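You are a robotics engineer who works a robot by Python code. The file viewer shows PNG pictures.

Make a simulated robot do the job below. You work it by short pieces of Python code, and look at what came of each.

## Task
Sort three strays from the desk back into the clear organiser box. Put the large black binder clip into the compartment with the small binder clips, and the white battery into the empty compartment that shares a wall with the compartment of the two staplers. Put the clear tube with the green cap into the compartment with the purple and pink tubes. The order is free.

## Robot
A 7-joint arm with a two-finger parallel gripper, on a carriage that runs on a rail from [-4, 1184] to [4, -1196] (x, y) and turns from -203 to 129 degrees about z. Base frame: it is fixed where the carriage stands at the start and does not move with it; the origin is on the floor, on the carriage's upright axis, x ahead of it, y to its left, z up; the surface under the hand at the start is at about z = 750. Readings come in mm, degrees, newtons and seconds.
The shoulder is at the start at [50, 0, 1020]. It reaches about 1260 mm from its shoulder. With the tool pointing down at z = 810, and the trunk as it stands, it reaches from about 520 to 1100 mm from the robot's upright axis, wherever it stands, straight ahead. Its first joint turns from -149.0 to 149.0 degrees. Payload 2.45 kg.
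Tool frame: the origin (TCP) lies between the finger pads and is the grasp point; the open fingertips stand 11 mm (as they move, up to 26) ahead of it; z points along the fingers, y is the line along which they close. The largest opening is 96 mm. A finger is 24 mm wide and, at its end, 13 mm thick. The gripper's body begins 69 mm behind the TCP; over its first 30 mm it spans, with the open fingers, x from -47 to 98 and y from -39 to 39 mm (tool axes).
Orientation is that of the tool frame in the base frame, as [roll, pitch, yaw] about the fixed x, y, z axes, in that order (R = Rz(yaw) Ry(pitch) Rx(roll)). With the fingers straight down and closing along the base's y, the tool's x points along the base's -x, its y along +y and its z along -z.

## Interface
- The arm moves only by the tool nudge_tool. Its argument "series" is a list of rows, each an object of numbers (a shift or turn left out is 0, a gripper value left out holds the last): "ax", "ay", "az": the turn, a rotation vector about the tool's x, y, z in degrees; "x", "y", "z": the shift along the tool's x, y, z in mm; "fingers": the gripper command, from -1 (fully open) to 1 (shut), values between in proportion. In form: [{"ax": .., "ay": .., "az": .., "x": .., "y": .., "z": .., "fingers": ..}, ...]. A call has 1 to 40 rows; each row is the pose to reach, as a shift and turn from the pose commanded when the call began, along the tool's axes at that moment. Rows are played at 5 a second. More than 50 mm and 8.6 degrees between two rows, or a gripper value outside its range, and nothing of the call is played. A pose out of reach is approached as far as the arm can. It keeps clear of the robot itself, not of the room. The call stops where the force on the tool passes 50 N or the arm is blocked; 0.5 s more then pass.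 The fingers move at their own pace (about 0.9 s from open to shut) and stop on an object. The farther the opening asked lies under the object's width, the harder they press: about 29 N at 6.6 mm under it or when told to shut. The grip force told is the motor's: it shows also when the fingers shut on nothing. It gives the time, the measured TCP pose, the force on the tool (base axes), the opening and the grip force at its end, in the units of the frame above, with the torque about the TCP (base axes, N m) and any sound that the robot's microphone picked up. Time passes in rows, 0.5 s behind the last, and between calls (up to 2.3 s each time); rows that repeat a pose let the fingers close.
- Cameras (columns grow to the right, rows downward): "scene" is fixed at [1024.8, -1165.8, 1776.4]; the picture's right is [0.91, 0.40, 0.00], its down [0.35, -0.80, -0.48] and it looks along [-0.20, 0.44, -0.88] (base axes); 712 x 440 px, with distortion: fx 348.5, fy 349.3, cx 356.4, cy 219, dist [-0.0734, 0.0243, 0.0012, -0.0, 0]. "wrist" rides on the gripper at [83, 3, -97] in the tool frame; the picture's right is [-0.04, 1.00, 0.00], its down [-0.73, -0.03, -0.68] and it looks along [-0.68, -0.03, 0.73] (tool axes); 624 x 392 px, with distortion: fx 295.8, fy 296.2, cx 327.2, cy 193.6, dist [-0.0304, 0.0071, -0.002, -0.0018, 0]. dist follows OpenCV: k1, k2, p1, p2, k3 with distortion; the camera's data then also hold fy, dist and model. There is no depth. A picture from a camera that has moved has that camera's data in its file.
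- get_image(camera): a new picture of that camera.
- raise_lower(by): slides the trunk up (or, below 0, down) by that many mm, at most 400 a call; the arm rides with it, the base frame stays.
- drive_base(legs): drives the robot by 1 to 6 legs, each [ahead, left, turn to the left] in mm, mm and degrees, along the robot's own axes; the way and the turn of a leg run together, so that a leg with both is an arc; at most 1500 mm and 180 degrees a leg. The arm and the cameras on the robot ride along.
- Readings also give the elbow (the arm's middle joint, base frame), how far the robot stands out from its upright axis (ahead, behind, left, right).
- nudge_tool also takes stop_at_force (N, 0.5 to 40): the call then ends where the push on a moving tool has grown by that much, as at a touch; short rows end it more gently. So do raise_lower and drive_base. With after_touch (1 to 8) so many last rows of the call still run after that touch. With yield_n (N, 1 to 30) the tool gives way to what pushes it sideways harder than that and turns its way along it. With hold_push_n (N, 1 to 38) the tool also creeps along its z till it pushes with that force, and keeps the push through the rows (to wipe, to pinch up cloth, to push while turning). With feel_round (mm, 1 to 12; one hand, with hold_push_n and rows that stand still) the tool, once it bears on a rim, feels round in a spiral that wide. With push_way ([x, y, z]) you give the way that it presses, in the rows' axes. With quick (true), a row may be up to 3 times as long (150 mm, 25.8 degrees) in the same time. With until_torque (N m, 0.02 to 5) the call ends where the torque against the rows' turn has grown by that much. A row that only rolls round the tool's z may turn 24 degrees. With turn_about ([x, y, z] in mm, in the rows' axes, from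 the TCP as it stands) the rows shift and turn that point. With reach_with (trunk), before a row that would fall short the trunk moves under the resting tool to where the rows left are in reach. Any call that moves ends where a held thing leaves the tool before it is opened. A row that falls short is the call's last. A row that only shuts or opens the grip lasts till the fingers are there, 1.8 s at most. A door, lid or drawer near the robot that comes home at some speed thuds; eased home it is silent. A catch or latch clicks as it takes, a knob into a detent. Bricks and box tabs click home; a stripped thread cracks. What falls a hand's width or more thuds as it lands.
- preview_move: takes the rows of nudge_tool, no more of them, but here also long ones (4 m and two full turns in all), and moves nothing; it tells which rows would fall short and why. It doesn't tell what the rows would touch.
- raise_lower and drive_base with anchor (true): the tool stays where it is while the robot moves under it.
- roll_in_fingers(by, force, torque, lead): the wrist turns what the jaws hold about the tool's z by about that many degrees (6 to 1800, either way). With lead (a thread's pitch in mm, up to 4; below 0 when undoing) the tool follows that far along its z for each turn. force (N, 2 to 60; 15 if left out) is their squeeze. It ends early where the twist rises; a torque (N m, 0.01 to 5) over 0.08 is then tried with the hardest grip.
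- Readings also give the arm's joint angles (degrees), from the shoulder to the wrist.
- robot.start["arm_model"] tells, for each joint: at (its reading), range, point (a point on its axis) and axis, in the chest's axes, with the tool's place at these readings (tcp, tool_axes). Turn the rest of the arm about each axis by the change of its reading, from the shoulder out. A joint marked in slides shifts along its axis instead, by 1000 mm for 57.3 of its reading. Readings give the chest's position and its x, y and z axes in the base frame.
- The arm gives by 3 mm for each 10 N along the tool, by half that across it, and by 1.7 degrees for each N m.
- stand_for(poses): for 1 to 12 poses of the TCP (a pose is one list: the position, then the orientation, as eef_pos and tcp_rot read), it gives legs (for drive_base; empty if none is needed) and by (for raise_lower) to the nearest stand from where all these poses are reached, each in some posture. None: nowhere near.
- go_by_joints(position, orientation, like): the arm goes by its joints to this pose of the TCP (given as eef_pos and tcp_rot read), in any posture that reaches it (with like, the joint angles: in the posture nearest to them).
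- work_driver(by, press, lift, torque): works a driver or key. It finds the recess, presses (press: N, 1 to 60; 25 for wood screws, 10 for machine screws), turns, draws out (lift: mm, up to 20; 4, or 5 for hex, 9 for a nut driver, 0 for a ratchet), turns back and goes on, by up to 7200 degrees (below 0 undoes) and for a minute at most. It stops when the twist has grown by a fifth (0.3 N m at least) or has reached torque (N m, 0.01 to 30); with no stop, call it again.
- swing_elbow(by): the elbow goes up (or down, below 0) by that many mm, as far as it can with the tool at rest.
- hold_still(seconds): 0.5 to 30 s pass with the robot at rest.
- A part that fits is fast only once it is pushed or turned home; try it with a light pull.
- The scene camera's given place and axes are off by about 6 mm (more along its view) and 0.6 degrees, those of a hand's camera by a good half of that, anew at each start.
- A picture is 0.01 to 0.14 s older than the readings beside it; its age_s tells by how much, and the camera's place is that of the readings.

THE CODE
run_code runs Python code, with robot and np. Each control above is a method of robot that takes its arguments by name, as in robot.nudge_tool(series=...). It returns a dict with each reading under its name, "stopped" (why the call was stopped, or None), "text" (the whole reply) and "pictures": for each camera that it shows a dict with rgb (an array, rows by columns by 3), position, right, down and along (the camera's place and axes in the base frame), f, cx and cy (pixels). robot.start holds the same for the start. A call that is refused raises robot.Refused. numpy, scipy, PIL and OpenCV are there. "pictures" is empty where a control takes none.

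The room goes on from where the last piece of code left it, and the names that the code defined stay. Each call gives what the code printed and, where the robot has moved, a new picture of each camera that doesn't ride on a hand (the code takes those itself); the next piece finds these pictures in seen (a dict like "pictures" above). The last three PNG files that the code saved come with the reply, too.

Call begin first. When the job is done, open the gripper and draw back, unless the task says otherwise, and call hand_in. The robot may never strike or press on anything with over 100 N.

Request:
begin()

```text
The code runs in /workdir/runs/start0.
time_s: 0.0
eef_pos: [696.5, -307.5, 1093.0]
tcp_rot: [180.0, 0.1, 180.0]
ft_force: [0.7, 0.2, -0.2]
torque: [0.05, -0.02, -0.03]
width: 95.9
grip_force: 0.1
joint angles: [25.4, 112.0, 8.2, 9.6, 0.0, -112.0, -25.4]
elbow: [612.0, -267.0, 1269.1]
trunk travel left (down, up): [-525.0, 185.0]
robot x, y, heading: [-3.3, 0.1, 0.0]
stands out: [746.0, 218.0, 1395.0, 1406.0]
chest position: [-1.3, 0.4, 1020.0]
chest axes: [[1.0, 0.0, 0.0], [0.0, 1.0, 0.0], [0.0, 0.0, 1.0]]
at 0 s; pictures: scene
```

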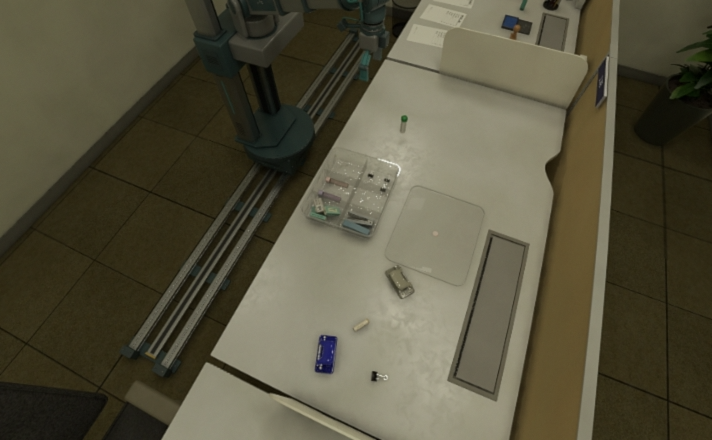

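```python
import numpy as np, cv2
from PIL import Image
print({k:v for k,v in robot.start.items() if k not in('pictures',)})
p=robot.start['pictures']
for k,v in p.items(): print(k,{a:b for a,b in v.items() if a!='rgb'})
w=robot.get_image(camera='wrist')
print(w['text'])
pw=w['pictures']['wrist']
print({a:b for a,b in pw.items() if a!='rgb'})
Image.fromarray(pw['rgb']).resize((1248,784),Image.LANCZOS).save('w.png')
s=p['scene']['rgb']
Image.fromarray(s[90:420,270:540]).resize((1080,1320),Image.LANCZOS).save('s.png')
```

```text
{'stopped': None, 'text': 'time_s: 0.0\neef_pos: [696.5, -307.5, 1093.0]\ntcp_rot: [180.0, 0.1, 180.0]\nft_force: [0.7, 0.2, -0.2]\ntorque: [0.05, -0.02, -0.03]\nwidth: 95.9\ngrip_force: 0.1\njoint angles: [25.4, 112.0, 8.2, 9.6, 0.0, -112.0, -25.4]\nelbow: [612.0, -267.0, 1269.1]\ntrunk travel left (down, up): [-525.0, 185.0]\nrobot x, y, heading: [-3.3, 0.1, 0.0]\nstands out: [746.0, 218.0, 1395.0, 1406.0]\nchest position: [-1.3, 0.4, 1020.0]\nchest axes: [[1.0, 0.0, 0.0], [0.0, 1.0, 0.0], [0.0, 0.0, 1.0]]', 'time_s': 0.0, 'eef_pos': [696.5, -307.5, 1093.0], 'tcp_rot': [180.0, 0.1, 180.0], 'ft_force': [0.7, 0.2, -0.2], 'torque': [0.05, -0.02, -0.03], 'width': 95.9, 'grip_force': 0.1, 'joint angles': [25.4, 112.0, 8.2, 9.6, 0.0, -112.0, -25.4], 'elbow': [612.0, -267.0, 1269.1], 'trunk travel left (down, up)': [-525.0, 185.0], 'robot x, y, heading': [-3.3, 0.1, 0.0], 'stands out': [746.0, 218.0, 1395.0, 1406.0], 'chest position': [-1.3, 0.4, 1020.0], 'chest axes': [[1.0, 0.0, 0.0], [0.0, 1.0, 0.0], [0.0, 0.0, 1.0]], 'arm_model': {'at': [25.37, 112.0, 8.24, 9.62, 0.0, -112.0, -25.37], 'range': [[-147.0, 147.0], [38.0, 138.0], [0.0, 17.0], [0.0, 17.0], [-164.0, 164.0], [-115.0, 115.0], [-172.0, 172.0]], 'point': [[50.0, 0.0, -130.0], [50.0, 0.0, 0.0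], [455.3, -192.2, 181.2], [612.7, -266.9, 251.6], [612.7, -266.9, 251.6], [696.5, -306.6, 289.1], [696.5, -306.6, 224.1]], 'axis': [[0.0, 0.0, -1.0], [-0.4285, -0.9036, 0.0], [0.8378, -0.3973, 0.3746], [0.8378, -0.3973, 0.3746], [0.8378, -0.3973, 0.3746], [-0.4285, -0.9036, 0.0], [-0.0001, 0.0, -1.0]], 'slides': [False, False, True, True, False, False, False], 'tcp': [696.5, -306.6, 72.5], 'tool_axes': [[-1.0, 0.0001, 0.0001], [0.0001, 1.0, 0.0], [-0.0001, 0.0, -1.0]]}}
scene {'position': array([ 1024.8, -1165.8,  1776.4]), 'right': array([0.9147, 0.404 , 0.    ]), 'down': array([ 0.3538, -0.8009, -0.4831]), 'along': array([-0.1952,  0.4419, -0.8755]), 'f': 348.5, 'cx': 356.4, 'cy': 219.0, 'fy': 349.3, 'dist': array([-0.0734,  0.0243,  0.0012, -0.    ,  0.    ]), 'model': 'radial', 'age_s': 0.016}
wrist {'position': array([ 614.9, -304.3, 1189.8]), 'right': array([ 3.900e-02,  9.992e-01, -1.000e-04]), 'down': array([ 0.7343, -0.0286,  0.6781]), 'along': array([ 0.6777, -0.0265, -0.7349]), 'f': 295.8, 'cx': 327.2, 'cy': 193.6, 'fy': 296.2, 'dist': array([-0.0304,  0.0071, -0.002 , -0.0018,  0.    ]), 'model': 'radial', 'age_s': 0.028}
taken
{'position': array([ 614.9, -304.3, 1189.8]), 'right': array([ 3.900e-02,  9.992e-01, -1.000e-04]), 'down': array([ 0.7343, -0.0286,  0.6781]), 'along': array([ 0.6777, -0.0265, -0.7349]), 'f': 295.8, 'cx': 327.2, 'cy': 193.6, 'fy': 296.2, 'dist': array([-0.0304,  0.0071, -0.002 , -0.0018,  0.    ]), 'model': 'radial', 'age_s': 0.028}
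at 0 s; pictures: w.png, s.png
```

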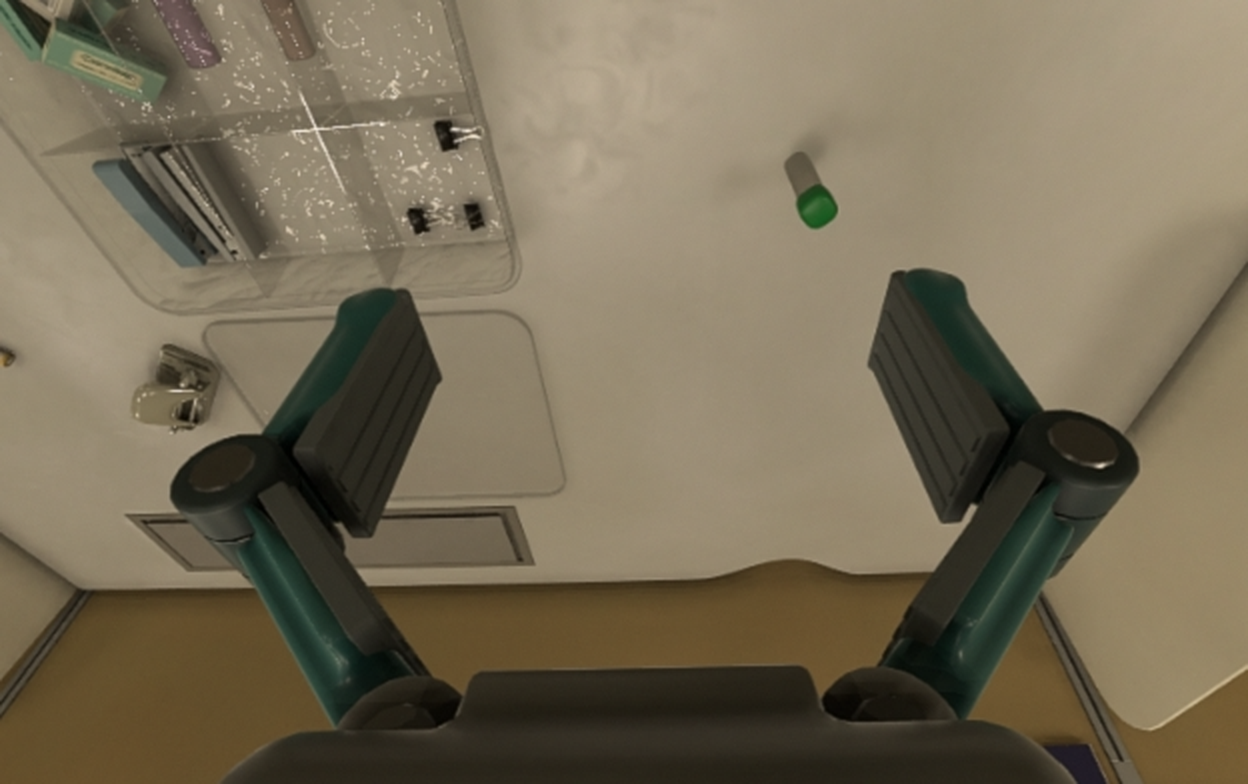

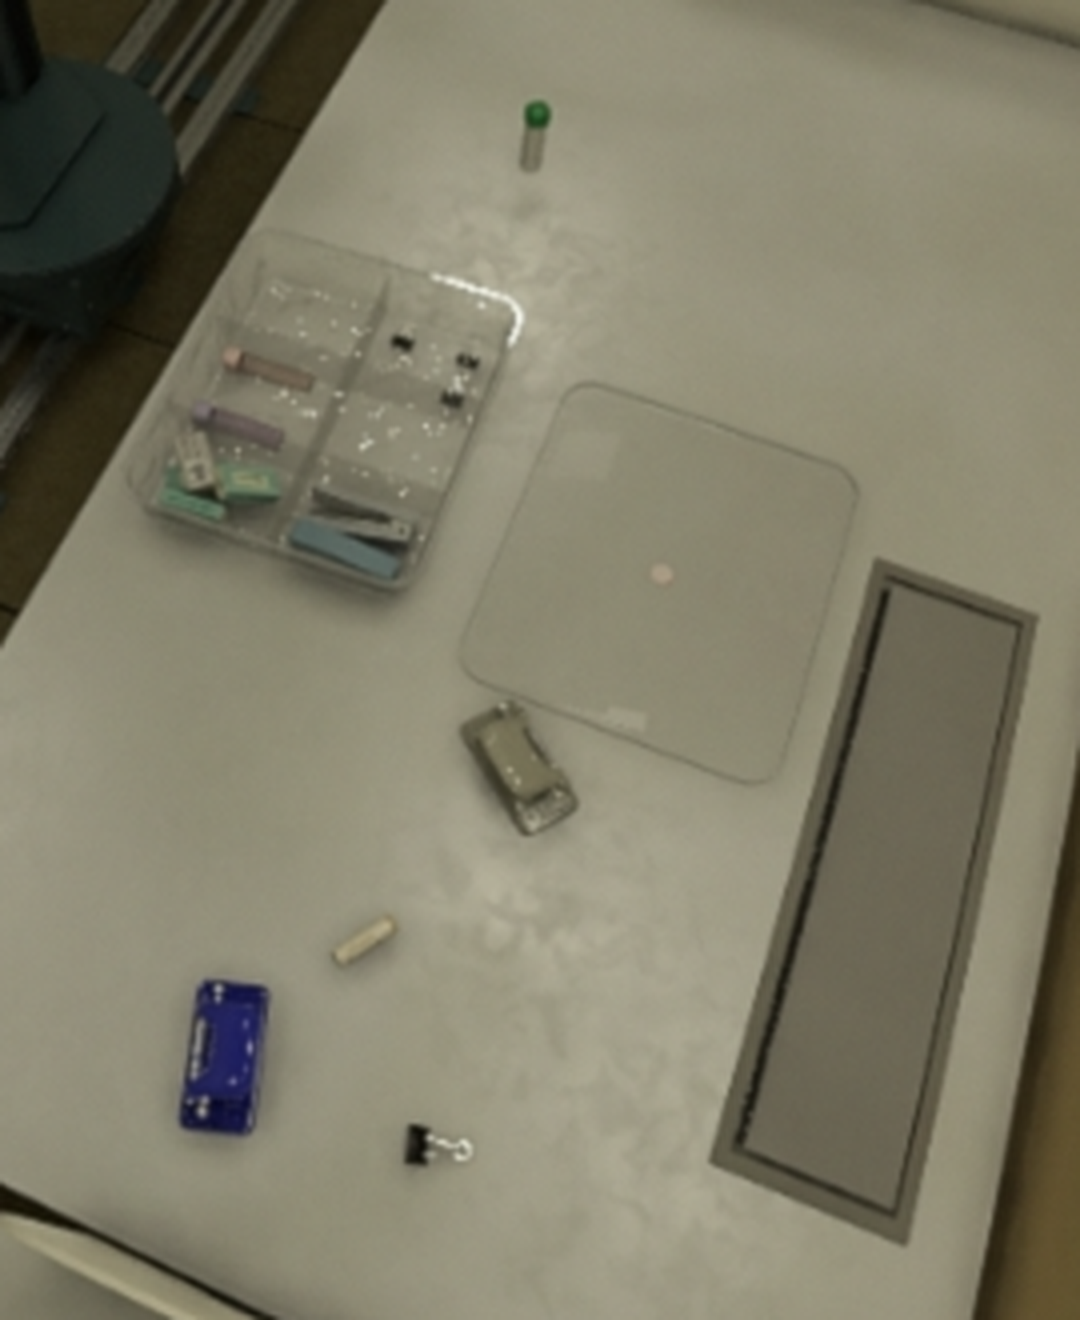

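```python
from scipy.spatial.transform import Rotation as Rot
np.set_printoptions(precision=1,suppress=True)
def K(p): return np.array([[p['f'],0,p['cx']],[0,p.get('fy',p['f']),p['cy']],[0,0,1.]])
def ray(p,u,v):
    n=cv2.undistortPointsIter(np.array([[[u,v]]],float),K(p),np.array(p['dist'],float),None,None,(3,50,1e-9))[0,0]
    d=n[0]*np.array(p['right'])+n[1]*np.array(p['down'])+np.array(p['along'])
    return np.array(p['position'],float),d/np.linalg.norm(d)
def onz(p,u,v,z=750):
    o,d=ray(p,u,v); return o+d*(z-o[2])/d[2]
def proj(p,P):
    P=np.atleast_2d(np.array(P,float))-np.array(p['position'])
    C=np.stack([P@p['right'],P@p['down'],P@p['along']],1)
    return cv2.projectPoints(C,np.zeros(3),np.zeros(3),K(p),np.array(p['dist'],float))[0][:,0]
def tri(obs):
    A=np.zeros((3,3));b=np.zeros(3);rs=[]
    for p,u,v in obs:
        o,d=ray(p,u,v);M=np.eye(3)-np.outer(d,d);A+=M;b+=M@o;rs.append((o,M))
    X=np.linalg.solve(A,b)
    return X,np.array([np.linalg.norm(M@(X-o)) for o,M in rs])
S0=robot.start['pictures']['scene']; W0=pw
def sc(u,v): return (270+(u+.5)/4-.5,90+(v+.5)/4-.5)
for n,(u,v),z in [('tube base',(531,166),750),('batt',(364,941),757),('batt a',(337,960),757),('batt b',(393,922),757),('clip',(417,1145),757),('clip h',(470,1150),752),('blue',(225,1055),770),('punch',(520,768),770),
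  ('box NW',(262,228),810),('box NE',(525,300),810),('box SE',(410,595),810),('box SW',(120,490),810),('pink',(270,370),758),('purple',(240,428),758),('stapler',(345,548),770)]:
    print(n,onz(S0,*sc(u,v),z))
def wc(u,v,k=2): return ((u+.5)/k-.5,(v+.5)/k-.5)
print(tri([(S0,*sc(537,113)),(W0,*wc(817,207))]))
print(tri([(S0,*sc(531,166)),(W0,*wc(797,162))]))
print(tri([(S0,*sc(402,343)),(W0,*wc(446,135))]))
print(tri([(S0,*sc(467,360)),(W0,*wc(473,215))]))
print(tri([(S0,*sc(452,398)),(W0,*wc(418,220))]))
```

```text
tube base [ 802.2 -214.   750. ]
batt [ 948.8 -963.7  757. ]
batt a [ 936.5 -983.8  757. ]
batt b [ 962.6 -942.8  757. ]
clip [ 1036.2 -1074.5   757. ]
clip h [ 1070.4 -1062.5   752. ]
blue [  893.5 -1075.8   770. ]
punch [1006.2 -801.7  770. ]
box NW [ 619.7 -437.8  810. ]
box NE [ 863.7 -418.4  810. ]
box SE [ 881.  -720.6  810. ]
box SW [ 632.5 -728.6  810. ]
pink [ 674.9 -543.   758. ]
purple [ 677.2 -608.4  758. ]
stapler [ 810.3 -684.4  770. ]
(array([ 798.9, -202.7,  811.7]), array([2.3, 2.3]))
(array([ 799.6, -201.6,  737. ]), array([0.3, 0.3]))
(array([ 766.9, -462.5,  747.8]), array([1.5, 1.5]))
(array([ 828.5, -457.5,  750.1]), array([1., 1.]))
(array([ 831. , -502.1,  751.3]), array([1.7, 1.7]))
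at 0 s; pictures: none, as the robot has not moved
```

```python
R0=np.diag([-1.,1,-1])
def Rt(psi=0,tilt=0,side=0): return Rot.from_euler('z',psi,degrees=True).as_matrix()@R0@Rot.from_euler('y',tilt,degrees=True).as_matrix()@Rot.from_euler('x',side,degrees=True).as_matrix()
last={'r':robot.start}
def upd(r): last['r']=r; return r
def pose():
    r=last['r']; return np.array(r['eef_pos'],float),Rot.from_euler('xyz',r['tcp_rot'],degrees=True).as_matrix()
def brief(r=None):
    r=r or last['r']
    print({k:r.get(k) for k in('stopped','eef_pos','tcp_rot','ft_force','width','grip_force','joint angles')}, [l for l in r['text'].split('\n') if ':' not in l or 'sound' in l.lower() or 'heard' in l.lower()])
def rows_to(P,R=None,step=40,astep=7,fingers=None,ease=True):
    p0,Rc=pose(); R=Rc if R is None else R
    d=Rc.T@(np.array(P,float)-p0); rv=Rot.from_matrix(Rc.T@R).as_rotvec(degrees=True)
    n=int(max(1,np.ceil(np.linalg.norm(d)/step),np.ceil(np.linalg.norm(rv)/astep)))
    ts=list(np.arange(1,n+1)/n)
    if ease and n>=2 and n<=37: ts=[0.4/n]+ts[:-1]+[1-0.35/n,1]
    rows=[]
    for t in ts:
        row=dict(x=d[0]*t,y=d[1]*t,z=d[2]*t,ax=rv[0]*t,ay=rv[1]*t,az=rv[2]*t)
        if fingers is not None: row['fingers']=fingers
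        rows.append({k:float(v) for k,v in row.items()})
    return rows
def goto(P,R=None,step=40,astep=7,fingers=None,check=True,quiet=False,**kw):
    rows=rows_to(P,R,step,astep,fingers)
    assert len(rows)<=40,len(rows)
    r=upd(robot.nudge_tool(series=rows,**kw))
    if not quiet: brief(r)
    return r
def prev(P,R=None):
    r=robot.preview_move(series=rows_to(P,R)); print(r['text']); return r
pics={}
def snap(name,k=2,save=True):
    p=robot.get_image(camera='wrist')['pictures']['wrist']; pics[name]=p
    if save: Image.fromarray(p['rgb']).resize((624*k,392*k),Image.LANCZOS).save(name+'.png')
    return p
def crop(p,box,k,name):
    x0,y0,x1,y1=box
    Image.fromarray(p['rgb'][y0:y1,x0:x1]).resize(((x1-x0)*k,(y1-y0)*k),Image.BICUBIC).save(name+'.png')
r=upd(robot.drive_base(legs=[[0,-400,0]])); print(r['text'])
prev([750,-570,1000],Rt(90,40))
prev([750,-570,1000],Rt(-90,40))
prev([620,-570,1000],Rt(0,0))
snap('a0')
```

```text
time_s: 2.9
eef_pos: [698.9, -708.9, 1093.9]
tcp_rot: [180.0, 0.1, -179.9]
ft_force: [-0.8, 0.0, 0.6]
torque: [-0.01, -0.02, 0.01]
width: 95.9
grip_force: 0.1
joint angles: [25.4, 112.0, 8.2, 9.6, 0.0, -112.0, -25.4]
elbow: [613.3, -666.9, 1272.5]
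trunk travel left (down, up): [-525.0, 185.0]
robot x, y, heading: [3.2, -402.6, -0.3]
stands out: [746.0, 218.0, 1797.0, 1003.0]
chest position: [1.8, -403.7, 1019.9]
chest axes: [[1.0, 0.0013, 0.0002], [-0.0013, 1.0, -0.0001], [-0.0002, 0.0001, 1.0]]
every row is in reach
would fall short: row 4, 5, 6, 7, 8, 9, 10, 11, 12, 13, 14, 15, 16 (row 4: joint 6 at its end (1 is at the shoulder); short by 12.0 mm and 7.0 degrees; another posture of the arm reaches the last pose; with reach_with the robot looks for a place from which the rows are in reach)
every row is in reach
at 3 s; pictures: scene, a0.png
```

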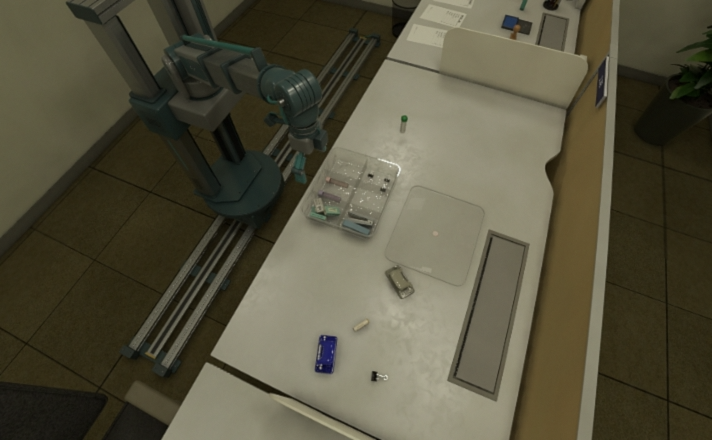

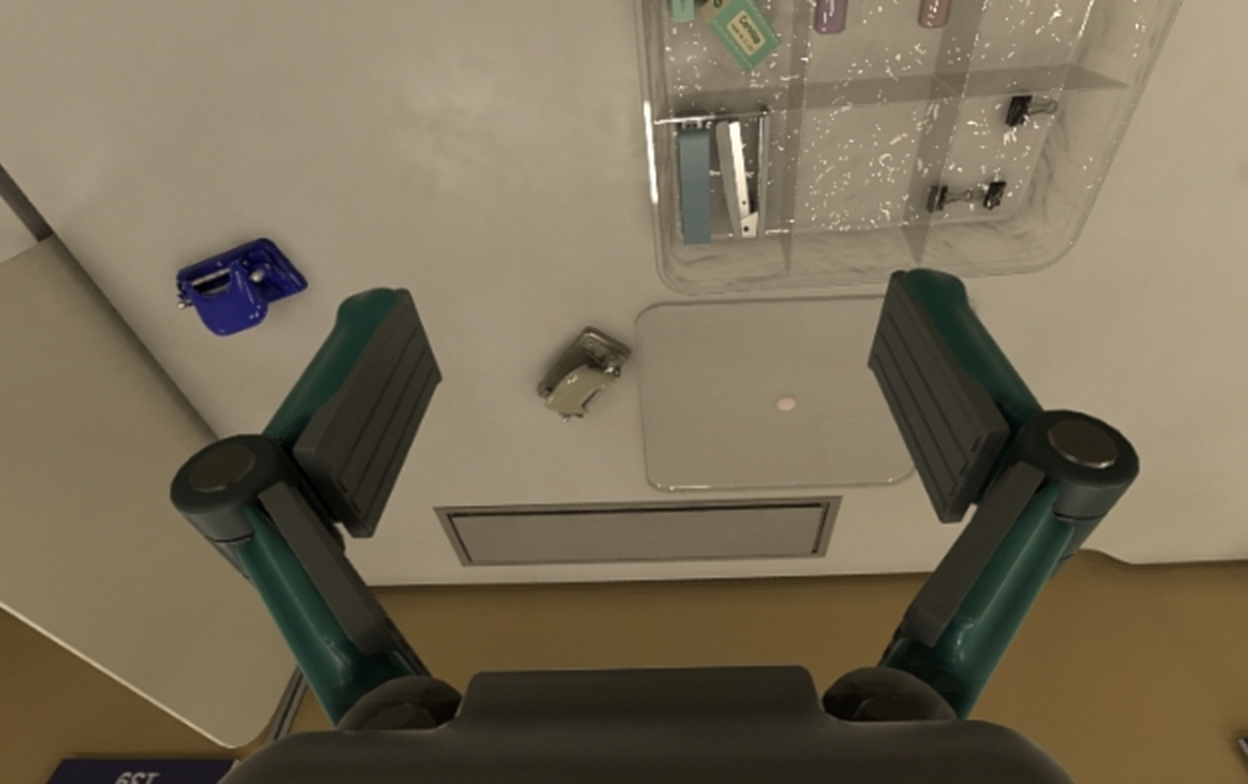

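```python
goto([600,-570,960],Rt(0,0))
snap('b0')
goto([700,-570,940],Rt(90,40))
snap('b1')
```

```text
{'stopped': None, 'eef_pos': [599.3, -570.0, 958.6], 'tcp_rot': [-179.9, 0.1, -179.9], 'ft_force': [0.6, -0.8, 0.3], 'width': 95.9, 'grip_force': 0.1, 'joint angles': [17.0, 105.2, 3.2, 4.5, -0.1, -105.1, -17.0]} []
{'stopped': None, 'eef_pos': [699.3, -569.9, 939.2], 'tcp_rot': [179.6, -39.8, -89.9], 'ft_force': [0.7, -0.2, -0.8], 'width': 95.9, 'grip_force': 0.0, 'joint angles': [2.5, 97.6, 5.0, 6.2, -39.9, -94.6, -96.8]} []
at 9 s; pictures: scene, b0.png, b1.png
```

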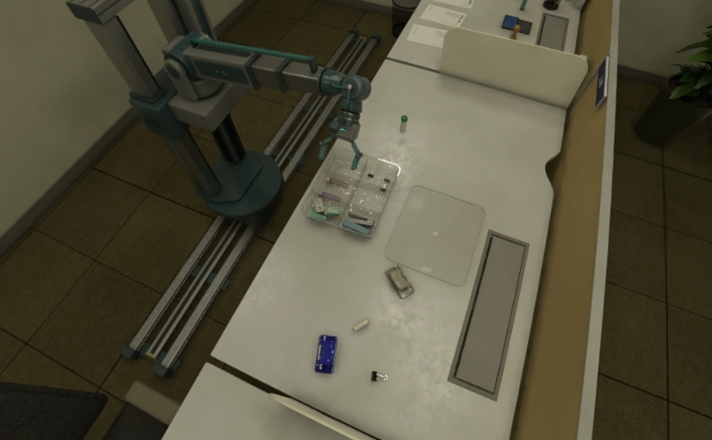

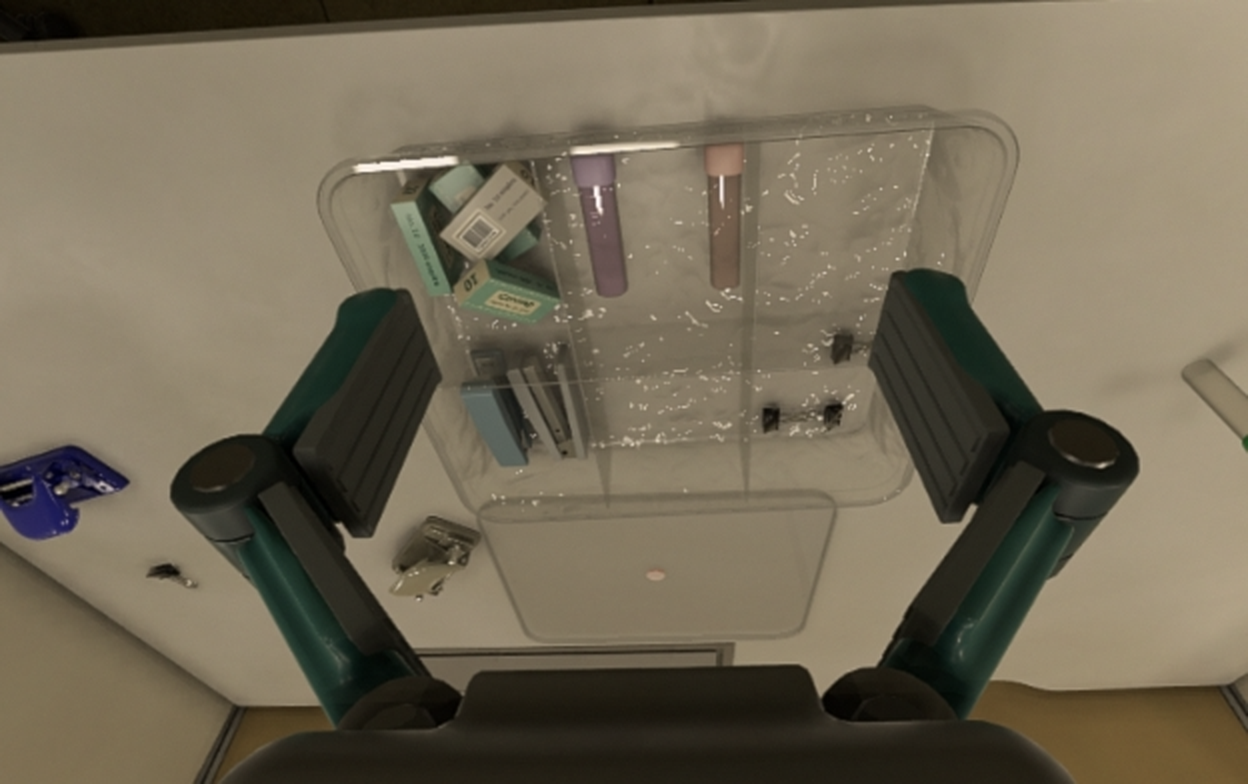

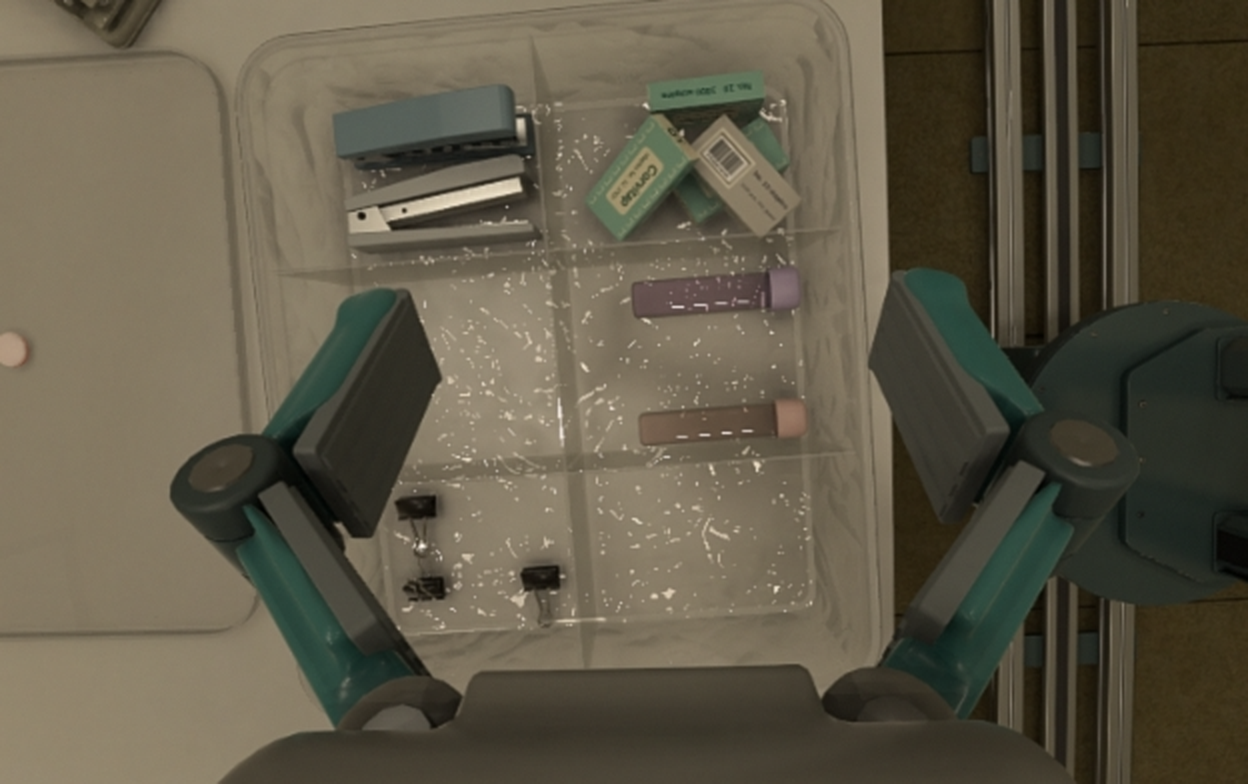

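```python
goto([790,-500,960],Rt(90,40))
snap('b2')
goto([760,-620,960],Rt(90,25))
snap('b3')
```

```text
{'stopped': None, 'eef_pos': [790.3, -498.5, 960.9], 'tcp_rot': [179.9, -40.2, -90.0], 'ft_force': [0.6, -0.1, -0.4], 'width': 95.9, 'grip_force': 0.1, 'joint angles': [-3.3, 98.2, 7.6, 8.8, -40.7, -98.6, -92.7]} []
{'stopped': None, 'eef_pos': [761.4, -620.4, 959.2], 'tcp_rot': [-179.9, -24.7, -90.1], 'ft_force': [-0.4, 0.2, 0.2], 'width': 95.9, 'grip_force': 0.1, 'joint angles': [10.2, 100.7, 7.2, 8.4, -24.4, -95.5, -103.6]} []
at 12 s; pictures: scene, b2.png, b3.png
```

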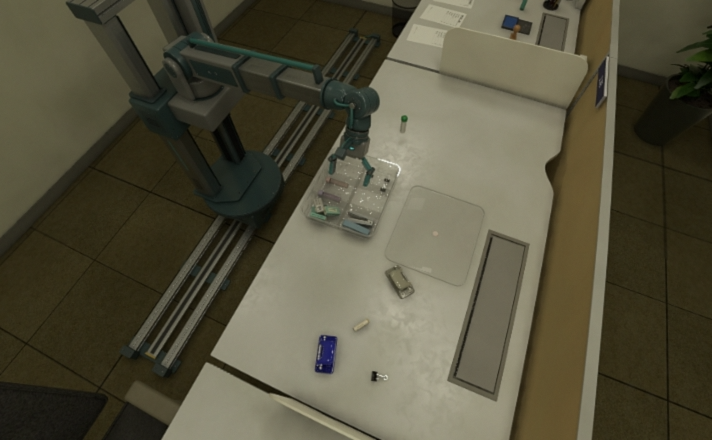

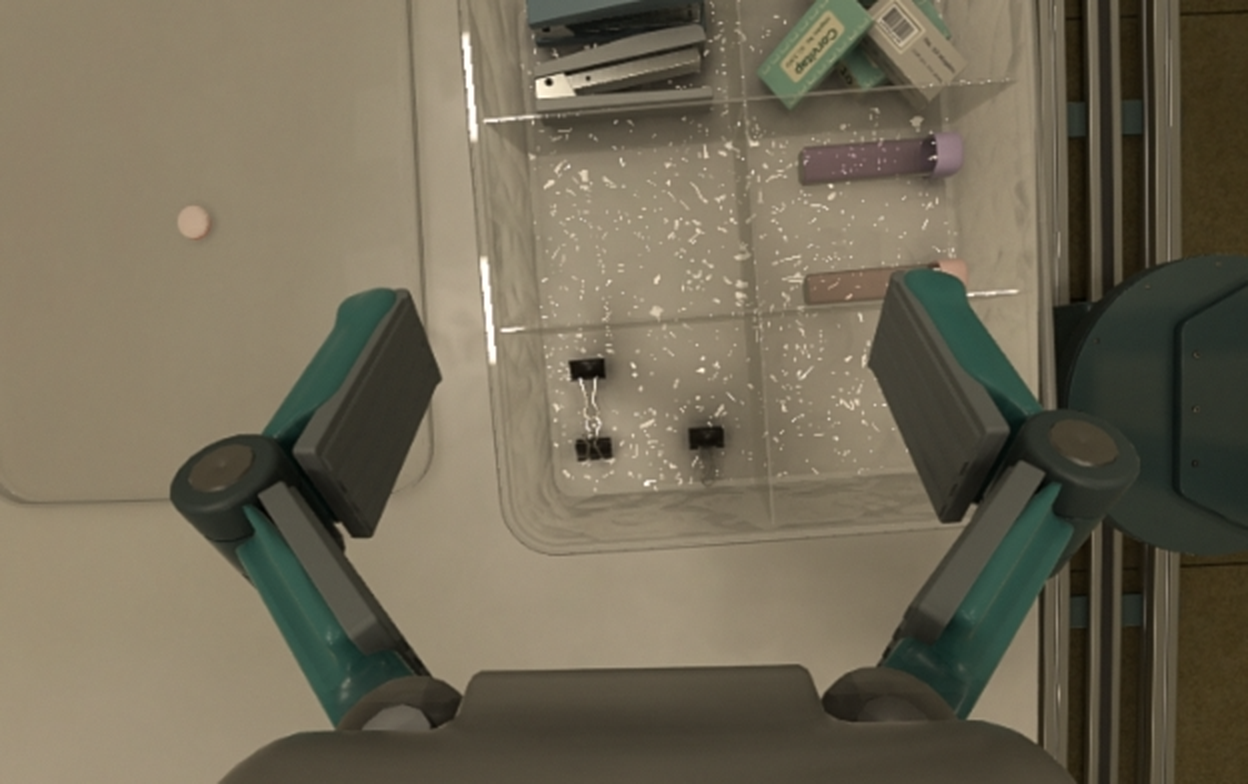

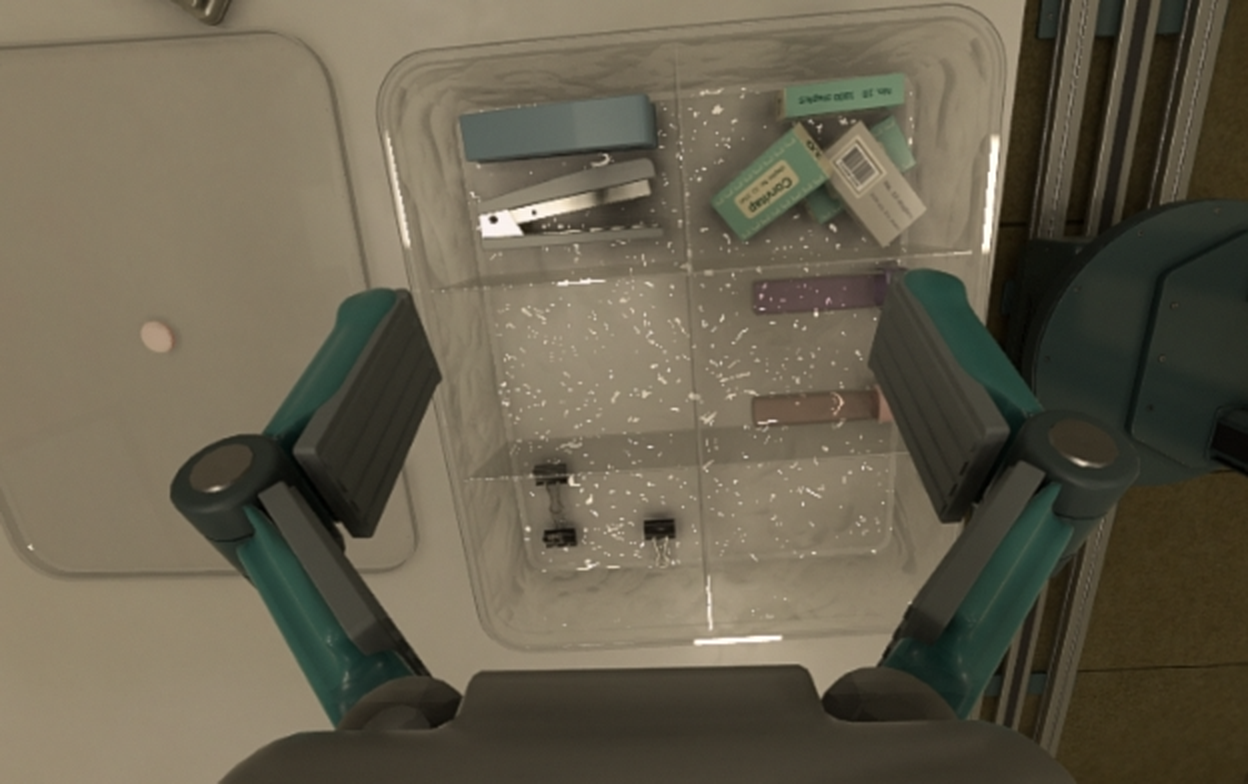

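```python
def T(**kw):
    X,e=tri([(pics[k],*wc(*v)) for k,v in kw.items()]); return X,e
print('div1 far top',T(b1=(277,273),b2=(484,121),b3=(432,290),b0=(608,510)))
print('div1 near top',T(b1=(840,229),b2=(1016,81),b3=(972,252)))
print('div2 far top',T(b2=(501,331),b3=(468,478),b0=(746,500)))
print('div2 near top',T(b1=(848,453),b2=(1019,292)))
print('mid -y top',T(b1=(533,38),b3=(676,44)))
print('mid +y top',T(b2=(773,527),b3=(711,630)))
print('purple end',T(b1=(633,300),b2=(799,166),b3=(753,297),b0=(612,293)))
print('purple cap',T(b1=(799,287),b2=(962,154)))
print('pink end',T(b1=(640,429),b2=(805,289),b3=(752,411),b0=(725,286)))
print('clipA',T(b1=(417,507),b2=(587,369),b3=(551,474),b0=(771,418)))
print('clipB',T(b1=(425,588),b2=(594,448),b3=(560,538),b0=(833,416)))
print('clipC',T(b1=(541,577),b2=(706,437),b3=(659,529),b0=(842,347)))
print('lid dot',T(b1=(11,349),b2=(193,222),b3=(157,336),b0=(656,574)))
def ortho(p,xr,yr,z,res=0.4,grid=20):
    xs=np.arange(xr[1],xr[0],-res); ys=np.arange(yr[1],yr[0],-res)
    Y,X=np.meshgrid(ys,xs); P=np.stack([X.ravel(),Y.ravel(),np.full(X.size,z)],1)
    Q=P-p['position']; c=np.stack([Q@p['right'],Q@p['down'],Q@p['along']],1)
    x=c[:,0]/c[:,2];y=c[:,1]/c[:,2];k1,k2,p1,p2,k3=p['dist'];r2=x*x+y*y;g=1+k1*r2+k2*r2*r2
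    u=p['f']*(x*g+2*p1*x*y+p2*(r2+2*x*x))+p['cx'];v=p['fy']*(y*g+p1*(r2+2*y*y)+2*p2*x*y)+p['cy']
    im=cv2.remap(p['rgb'],u.reshape(X.shape).astype('f4'),v.reshape(X.shape).astype('f4'),cv2.INTER_CUBIC)
    im=np.ascontiguousarray(im)
    if grid:
        ov=im.copy()
        for gx in np.arange(np.ceil(xr[0]/grid)*grid,xr[1],grid):
            r_=int(round((xr[1]-gx)/res)); cv2.line(ov,(0,r_),(im.shape[1],r_),(0,255,255),1); cv2.putText(im,'%d'%gx,(2,r_-2),0,0.4,(255,255,0),1)
        for gy in np.arange(np.ceil(yr[0]/grid)*grid,yr[1],grid):
            c_=int(round((yr[1]-gy)/res)); cv2.line(ov,(c_,0),(c_,im.shape[0]),(0,255,255),1); cv2.putText(im,'%d'%gy,(c_+1,12),0,0.35,(255,255,0),1)
        im=cv2.addWeighted(im,0.8,ov,0.2,0)
    return im
Image.fromarray(ortho(pics['b1'],(600,900),(-750,-400),755,0.33)).save('o1.png')
Image.fromarray(ortho(pics['b3'],(600,900),(-750,-400),815,0.33)).save('o2.png')
```

```text
div1 far top (array([ 873.8, -616. ,  801.4]), array([1. , 2.2, 1.5, 2.5]))
div1 near top (array([ 619.4, -626.6,  802.1]), array([1.2, 1. , 1. ]))
div2 far top (array([ 870.7, -515.7,  797.5]), array([2.2, 0.4, 2. ]))
div2 near top (array([ 619.1, -526.7,  802.7]), array([1.6, 1.6]))
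mid -y top (array([ 753.7, -718.3,  794.1]), array([0.6, 0.6]))
mid +y top (array([ 740.7, -417.6,  802.5]), array([0.2, 0.2]))
purple end (array([ 714.6, -601.4,  761.2]), array([0.3, 2.2, 0.9, 2.6]))
purple cap (array([ 631.6, -603.7,  771.8]), array([0., 0.]))
pink end (array([ 713.2, -534.9,  759.8]), array([0.8, 2.4, 0.9, 2.5]))
clipA (array([ 836.3, -494.4,  750.8]), array([1.7, 2.8, 0.4, 2.4]))
clipB (array([ 834. , -449.3,  752.3]), array([1.6, 2.5, 0.1, 2.2]))
clipC (array([ 769.8, -453.7,  751.1]), array([1.4, 2.4, 0.3, 2.1]))
lid dot (array([1067.8, -588. ,  745. ]), array([2. , 3.1, 0.5, 3.4]))
at 12 s; pictures: o1.png, o2.png
```

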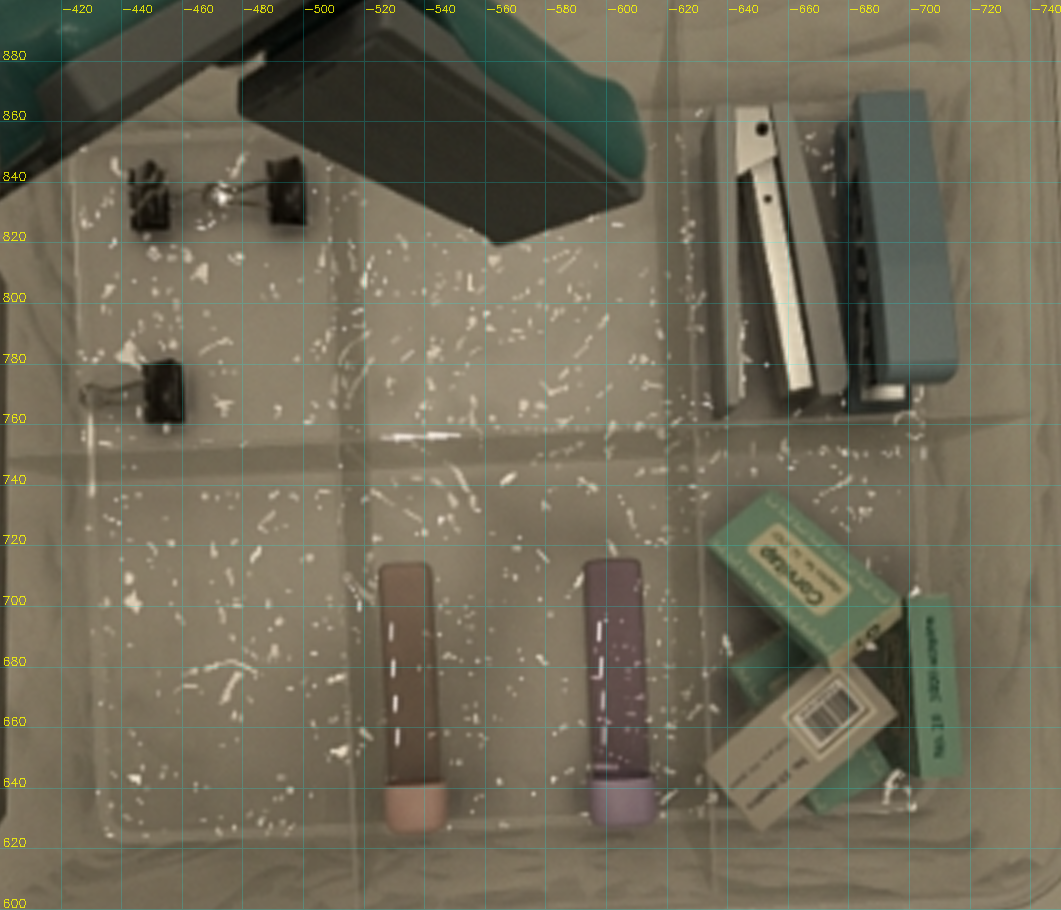

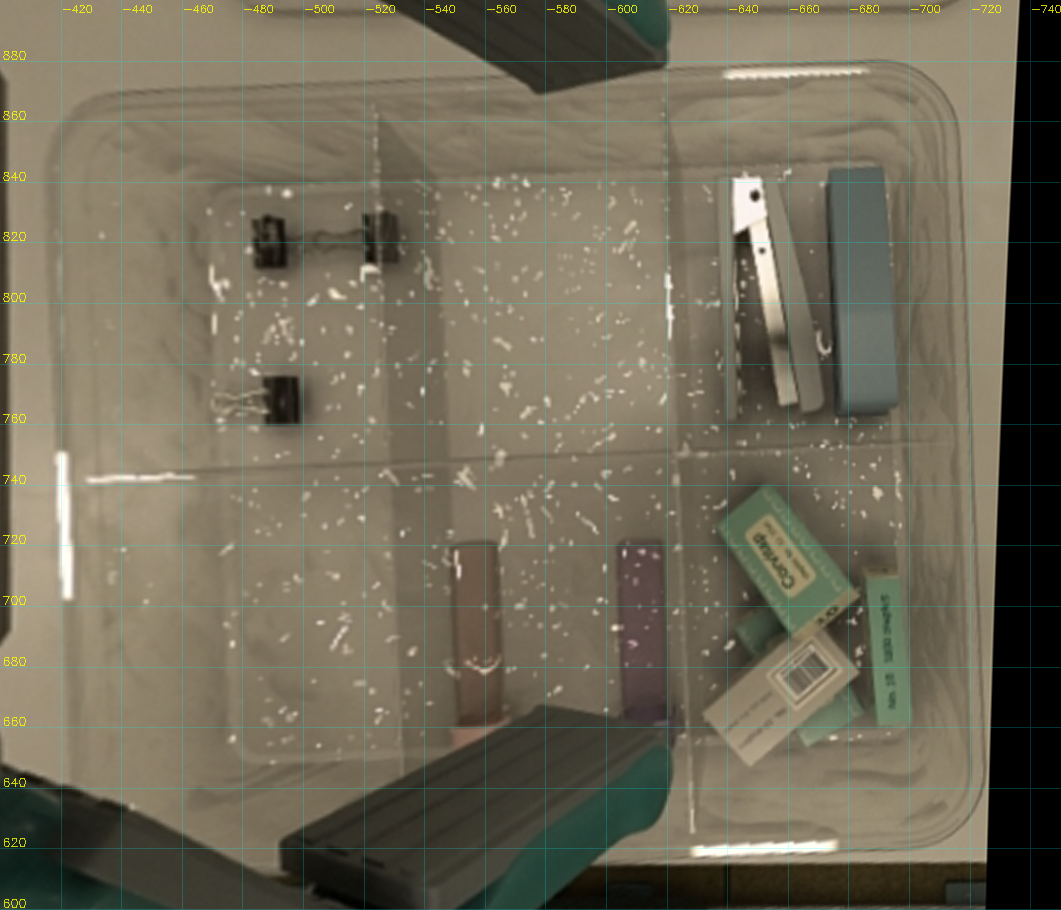

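```python
tp={}
def snap(name,k=2,save=True):
    r=robot.get_image(camera='wrist'); p=r['pictures']['wrist']; pics[name]=p; tp[name]=pose()
    if save: Image.fromarray(p['rgb']).resize((624*k,392*k),Image.LANCZOS).save(name+'.png')
    return p
D=np.array([1067.8,-588,750])
views=[([1040,-590,900],Rt(90,40)),([1000,-660,900],Rt(60,15)),([930,-590,900],Rt(0,0)),([1000,-500,900],Rt(-60,10)),([1060,-560,880],Rt(-90,30))]
for i,(P,R) in enumerate(views):
    t=robot.preview_move(series=rows_to(P,R))['text']; print(t)
    if 'every row' not in t: continue
    goto(P,R); robot.hold_still(seconds=0.5); upd(robot.hold_still(seconds=0.5)); snap('c%d'%i,save=False)
    print(proj(pics['c%d'%i],D))
ims=[pics[k]['rgb'] for k in pics if k.startswith('c')]
while len(ims)<6: ims.append(np.zeros_like(ims[0]))
Image.fromarray(np.vstack([np.hstack(ims[i:i+2]) for i in (0,2,4)])).save('m.png')
```

```text
every row is in reach
{'stopped': None, 'eef_pos': [1039.9, -590.0, 898.5], 'tcp_rot': [-179.9, -40.2, -90.1], 'ft_force': [-0.2, 0.3, 0.2], 'width': 95.9, 'grip_force': 0.0, 'joint angles': [2.8, 92.6, 14.7, 15.7, -40.2, -90.1, -93.8]} []
[[305.9 185.5]]
every row is in reach
{'stopped': None, 'eef_pos': [1000.4, -660.4, 901.3], 'tcp_rot': [179.7, -15.0, -119.8], 'ft_force': [0.1, -0.7, 0.5], 'width': 95.9, 'grip_force': 0.0, 'joint angles': [12.1, 95.2, 15.1, 16.1, -14.4, -99.9, -74.1]} []
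[[312.  202.1]]
every row is in reach
{'stopped': None, 'eef_pos': [930.2, -589.3, 900.4], 'tcp_rot': [-179.9, 0.2, 179.9], 'ft_force': [0.1, -0.1, 0.5], 'width': 95.9, 'grip_force': 0.0, 'joint angles': [12.1, 96.2, 12.2, 13.2, -0.1, -96.0, -11.9]} []
[[334.4 186. ]]
every row is in reach
{'stopped': None, 'eef_pos': [999.3, -500.4, 900.2], 'tcp_rot': [-179.9, -10.1, 120.1], 'ft_force': [-0.5, -0.2, -0.2], 'width': 95.9, 'grip_force': 0.0, 'joint angles': [7.7, 95.4, 14.4, 15.3, 8.1, -101.5, 53.5]} []
[[345.1 198.1]]
every row is in reach
{'stopped': None, 'eef_pos': [1060.1, -560.5, 879.6], 'tcp_rot': [180.0, -30.1, 90.1], 'ft_force': [-0.3, 0.2, -0.4], 'width': 95.9, 'grip_force': 0.1, 'joint angles': [14.9, 92.6, 16.4, 17.1, 29.4, -99.5, 78.4]} []
[[336.7 184.9]]
at 29 s; pictures: scene, m.png
```

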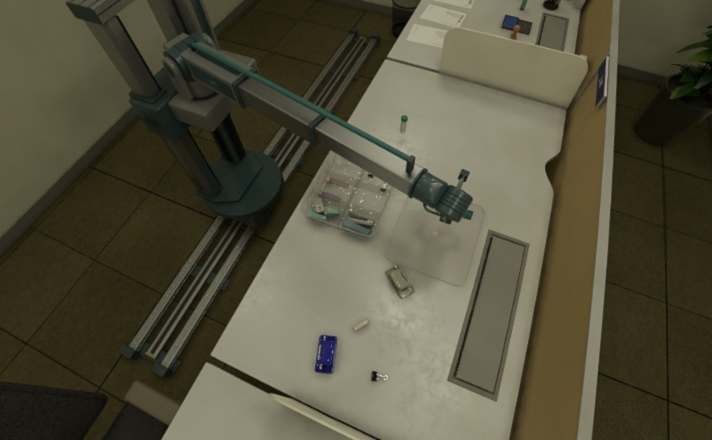

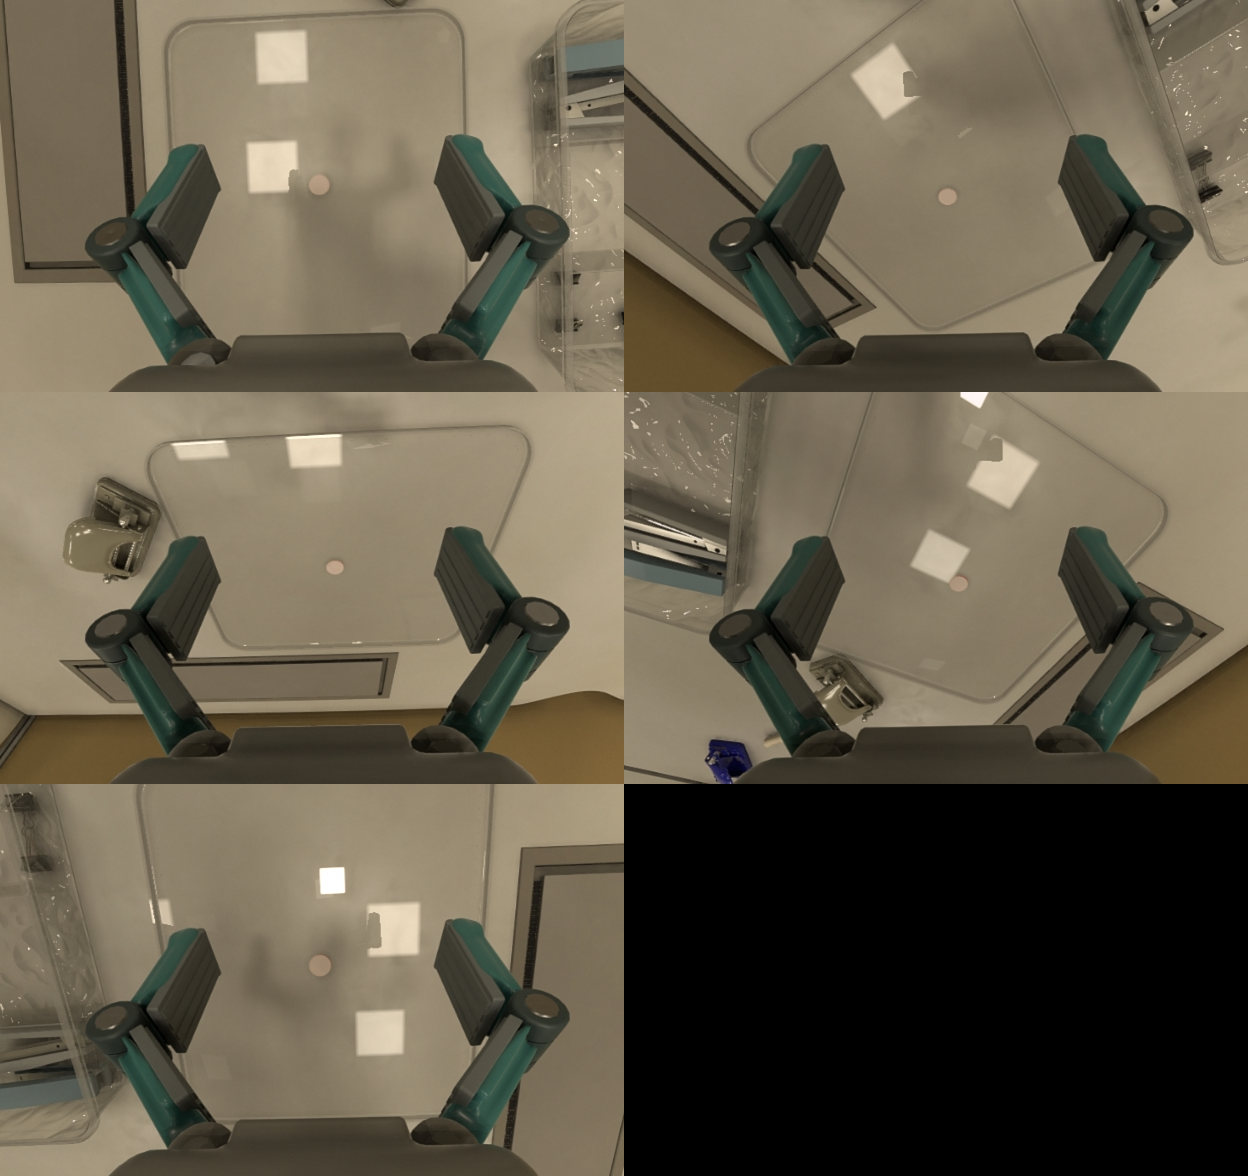

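```python
from scipy.optimize import least_squares
def dot(p,u,v,r=16):
    u0,v0=max(0,int(u)-r),max(0,int(v)-r)
    im=p['rgb'][v0:int(v)+r,u0:int(u)+r].astype(float)
    s=cv2.GaussianBlur((im[...,0]-im[...,1])/(im.sum(2)/3),(0,0),0.8)
    t=(np.percentile(s,15)+s.max())/2
    yy,xx=np.nonzero(s>t); return (u0+xx.mean(),v0+yy.mean())
g={'c0':(319,185),'c1':(324,196),'c2':(335,175),'c3':(335,191),'c4':(320,181),'b2':wc(193,222),'b3':wc(157,336),'b0':wc(656,574),'a0':wc(786,404)}
F={'dot':{k:dot(pics[k],*v) for k,v in g.items()}}
print(F)
def addF(n,**kw): F[n]={k:wc(*v) for k,v in kw.items()}
addF('purple end',b1=(633,300),b2=(799,166),b3=(753,297))
addF('pink end',b1=(640,429),b2=(805,289),b3=(752,411))
addF('clipA',b1=(417,507),b2=(587,369),b3=(551,474),b0=(771,418),a0=(937,198))
addF('clipB',b1=(425,588),b2=(594,448),b3=(560,538),b0=(833,416),a0=(994,195))
addF('clipC',b1=(541,577),b2=(706,437),b3=(659,529),b0=(842,347),a0=(1018,110))
addF('barcode',b1=(727,155),b2=(897,21),b3=(857,160),b0=(479,234))
addF('rivet',b1=(363,215),b2=(548,82),b3=(493,219),a0=(748,216))
addF('hatch c1',c0=(2*14,2*281),c2=(2*398,2*(653-392)),b0=(735,643),a0=(842,496))
F['hatch c1']={'c0':(145,281.5),'c2':(398,653-392),'b0':wc(735,643),'a0':wc(842,496),'c1':(875-624,307)}
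def corr(p,x):
    q=dict(p); M=np.stack([p['right'],p['down'],p['along']],1)
    u,_,vt=np.linalg.svd(M); M=u@vt
    M2=M@Rot.from_rotvec(x[:3],degrees=True).as_matrix()
    q['right'],q['down'],q['along']=M2.T; q['position']=p['position']+M@x[3:6]
    return q
def res(x,prior=True):
    out=[]
    for n,o in F.items():
        cs={k:corr(pics[k],x) for k in o}
        X,_=tri([(cs[k],*o[k]) for k in o])
        for k in o: out+=list((proj(cs[k],X)[0]-o[k])*(1.5 if n=='dot' else 1))
    if prior: out+=list(x[:3]/0.4*0.7)+list(x[3:]/3.5*0.7)
    return np.array(out)
print(np.std(res(np.zeros(6),False)))
sol=least_squares(res,np.zeros(6),loss='soft_l1',diff_step=None,x_scale=[.3,.3,.3,3,3,3]); CX=sol.x
print(np.round(CX,2).tolist(),np.std(res(CX,False)))
for n,o in F.items(): print(n,tri([(corr(pics[k],CX),*o[k]) for k in o]))
```

```text
{'dot': {'c0': (np.float64(319.07277628032347), np.float64(185.01617250673854)), 'c1': (np.float64(323.1003861003861), np.float64(195.34749034749035)), 'c2': (np.float64(334.7637362637363), np.float64(173.24725274725276)), 'c3': (np.float64(337.0882352941176), np.float64(185.4264705882353)), 'c4': (np.float64(320.4083769633508), np.float64(180.0366492146597)), 'b2': (np.float64(101.55), np.float64(114.71666666666667)), 'b3': (np.float64(84.3076923076923), np.float64(167.30769230769232)), 'b0': (np.float64(327.62068965517244), np.float64(285.44827586206895)), 'a0': (np.float64(392.2), np.float64(200.46))}}
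2.211243665172793
[-0.25, -0.06, 0.37, 0.54, 0.97, 5.68] 1.2329702466893837
dot (array([1055.5, -585.8,  746.8]), array([0.3, 0.8, 1.3, 2.9, 1.7, 2.3, 1.7, 1.8, 2.1]))
purple end (array([ 714.6, -598.5,  759.7]), array([0.6, 1. , 0.5]))
pink end (array([ 713.9, -532.9,  759.5]), array([0.8, 0.7, 0.2]))
clipA (array([ 834.5, -494.3,  754.9]), array([0.3, 0.7, 0.3, 0.2, 0.7]))
clipB (array([ 832.7, -450.5,  756.5]), array([0.5, 0.3, 0.3, 0.2, 0.2]))
clipC (array([ 770.2, -454.3,  755.1]), array([0.5, 0.3, 0.4, 0. , 0.4]))
barcode (array([ 667.5, -662.9,  777.3]), array([1.6, 0.7, 1.8, 2.3]))
rivet (array([ 844.4, -644. ,  767.9]), array([2.1, 3. , 2.5, 7.4]))
hatch c1 (array([1223.5, -499.3,  749.1]), array([3. , 1. , 0.8, 0.8, 2.5]))
at 29 s; pictures: none, as the robot has not moved
```

```python
def tiles(items,r=16,k=8,name='m',cols=5):
    ts=[]
    for key,(u,v) in items:
        im=cv2.copyMakeBorder(pics[key]['rgb'],40,40,40,40,cv2.BORDER_CONSTANT)
        M=np.array([[k,0,-(u+40)*k+r*k],[0,k,-(v+40)*k+r*k]],float)
        t=cv2.warpAffine(im,M,(2*r*k,2*r*k),flags=cv2.INTER_CUBIC)
        c=r*k; cv2.line(t,(c,c-6),(c,c+6),(255,0,0),1); cv2.line(t,(c-6,c),(c+6,c),(255,0,0),1)
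        cv2.putText(t,key,(3,14),0,0.5,(255,255,0),1); ts.append(t)
    while len(ts)%cols: ts.append(np.zeros_like(ts[0]))
    Image.fromarray(np.vstack([np.hstack(ts[i:i+cols]) for i in range(0,len(ts),cols)])).save(name+'.png')
g={'c0':(319,184.5),'c1':(323.5,196),'c2':(334.5,175),'c3':(334.5,191),'c4':(319.5,181),'b2':wc(193,222),'b3':wc(157,336),'b0':wc(656,574),'a0':wc(786,404),'b1':wc(11,349)}
tiles(list(g.items())+list(F['hatch c1'].items())+list(F['rivet'].items()))
```

```text
at 29 s; pictures: m.png
```

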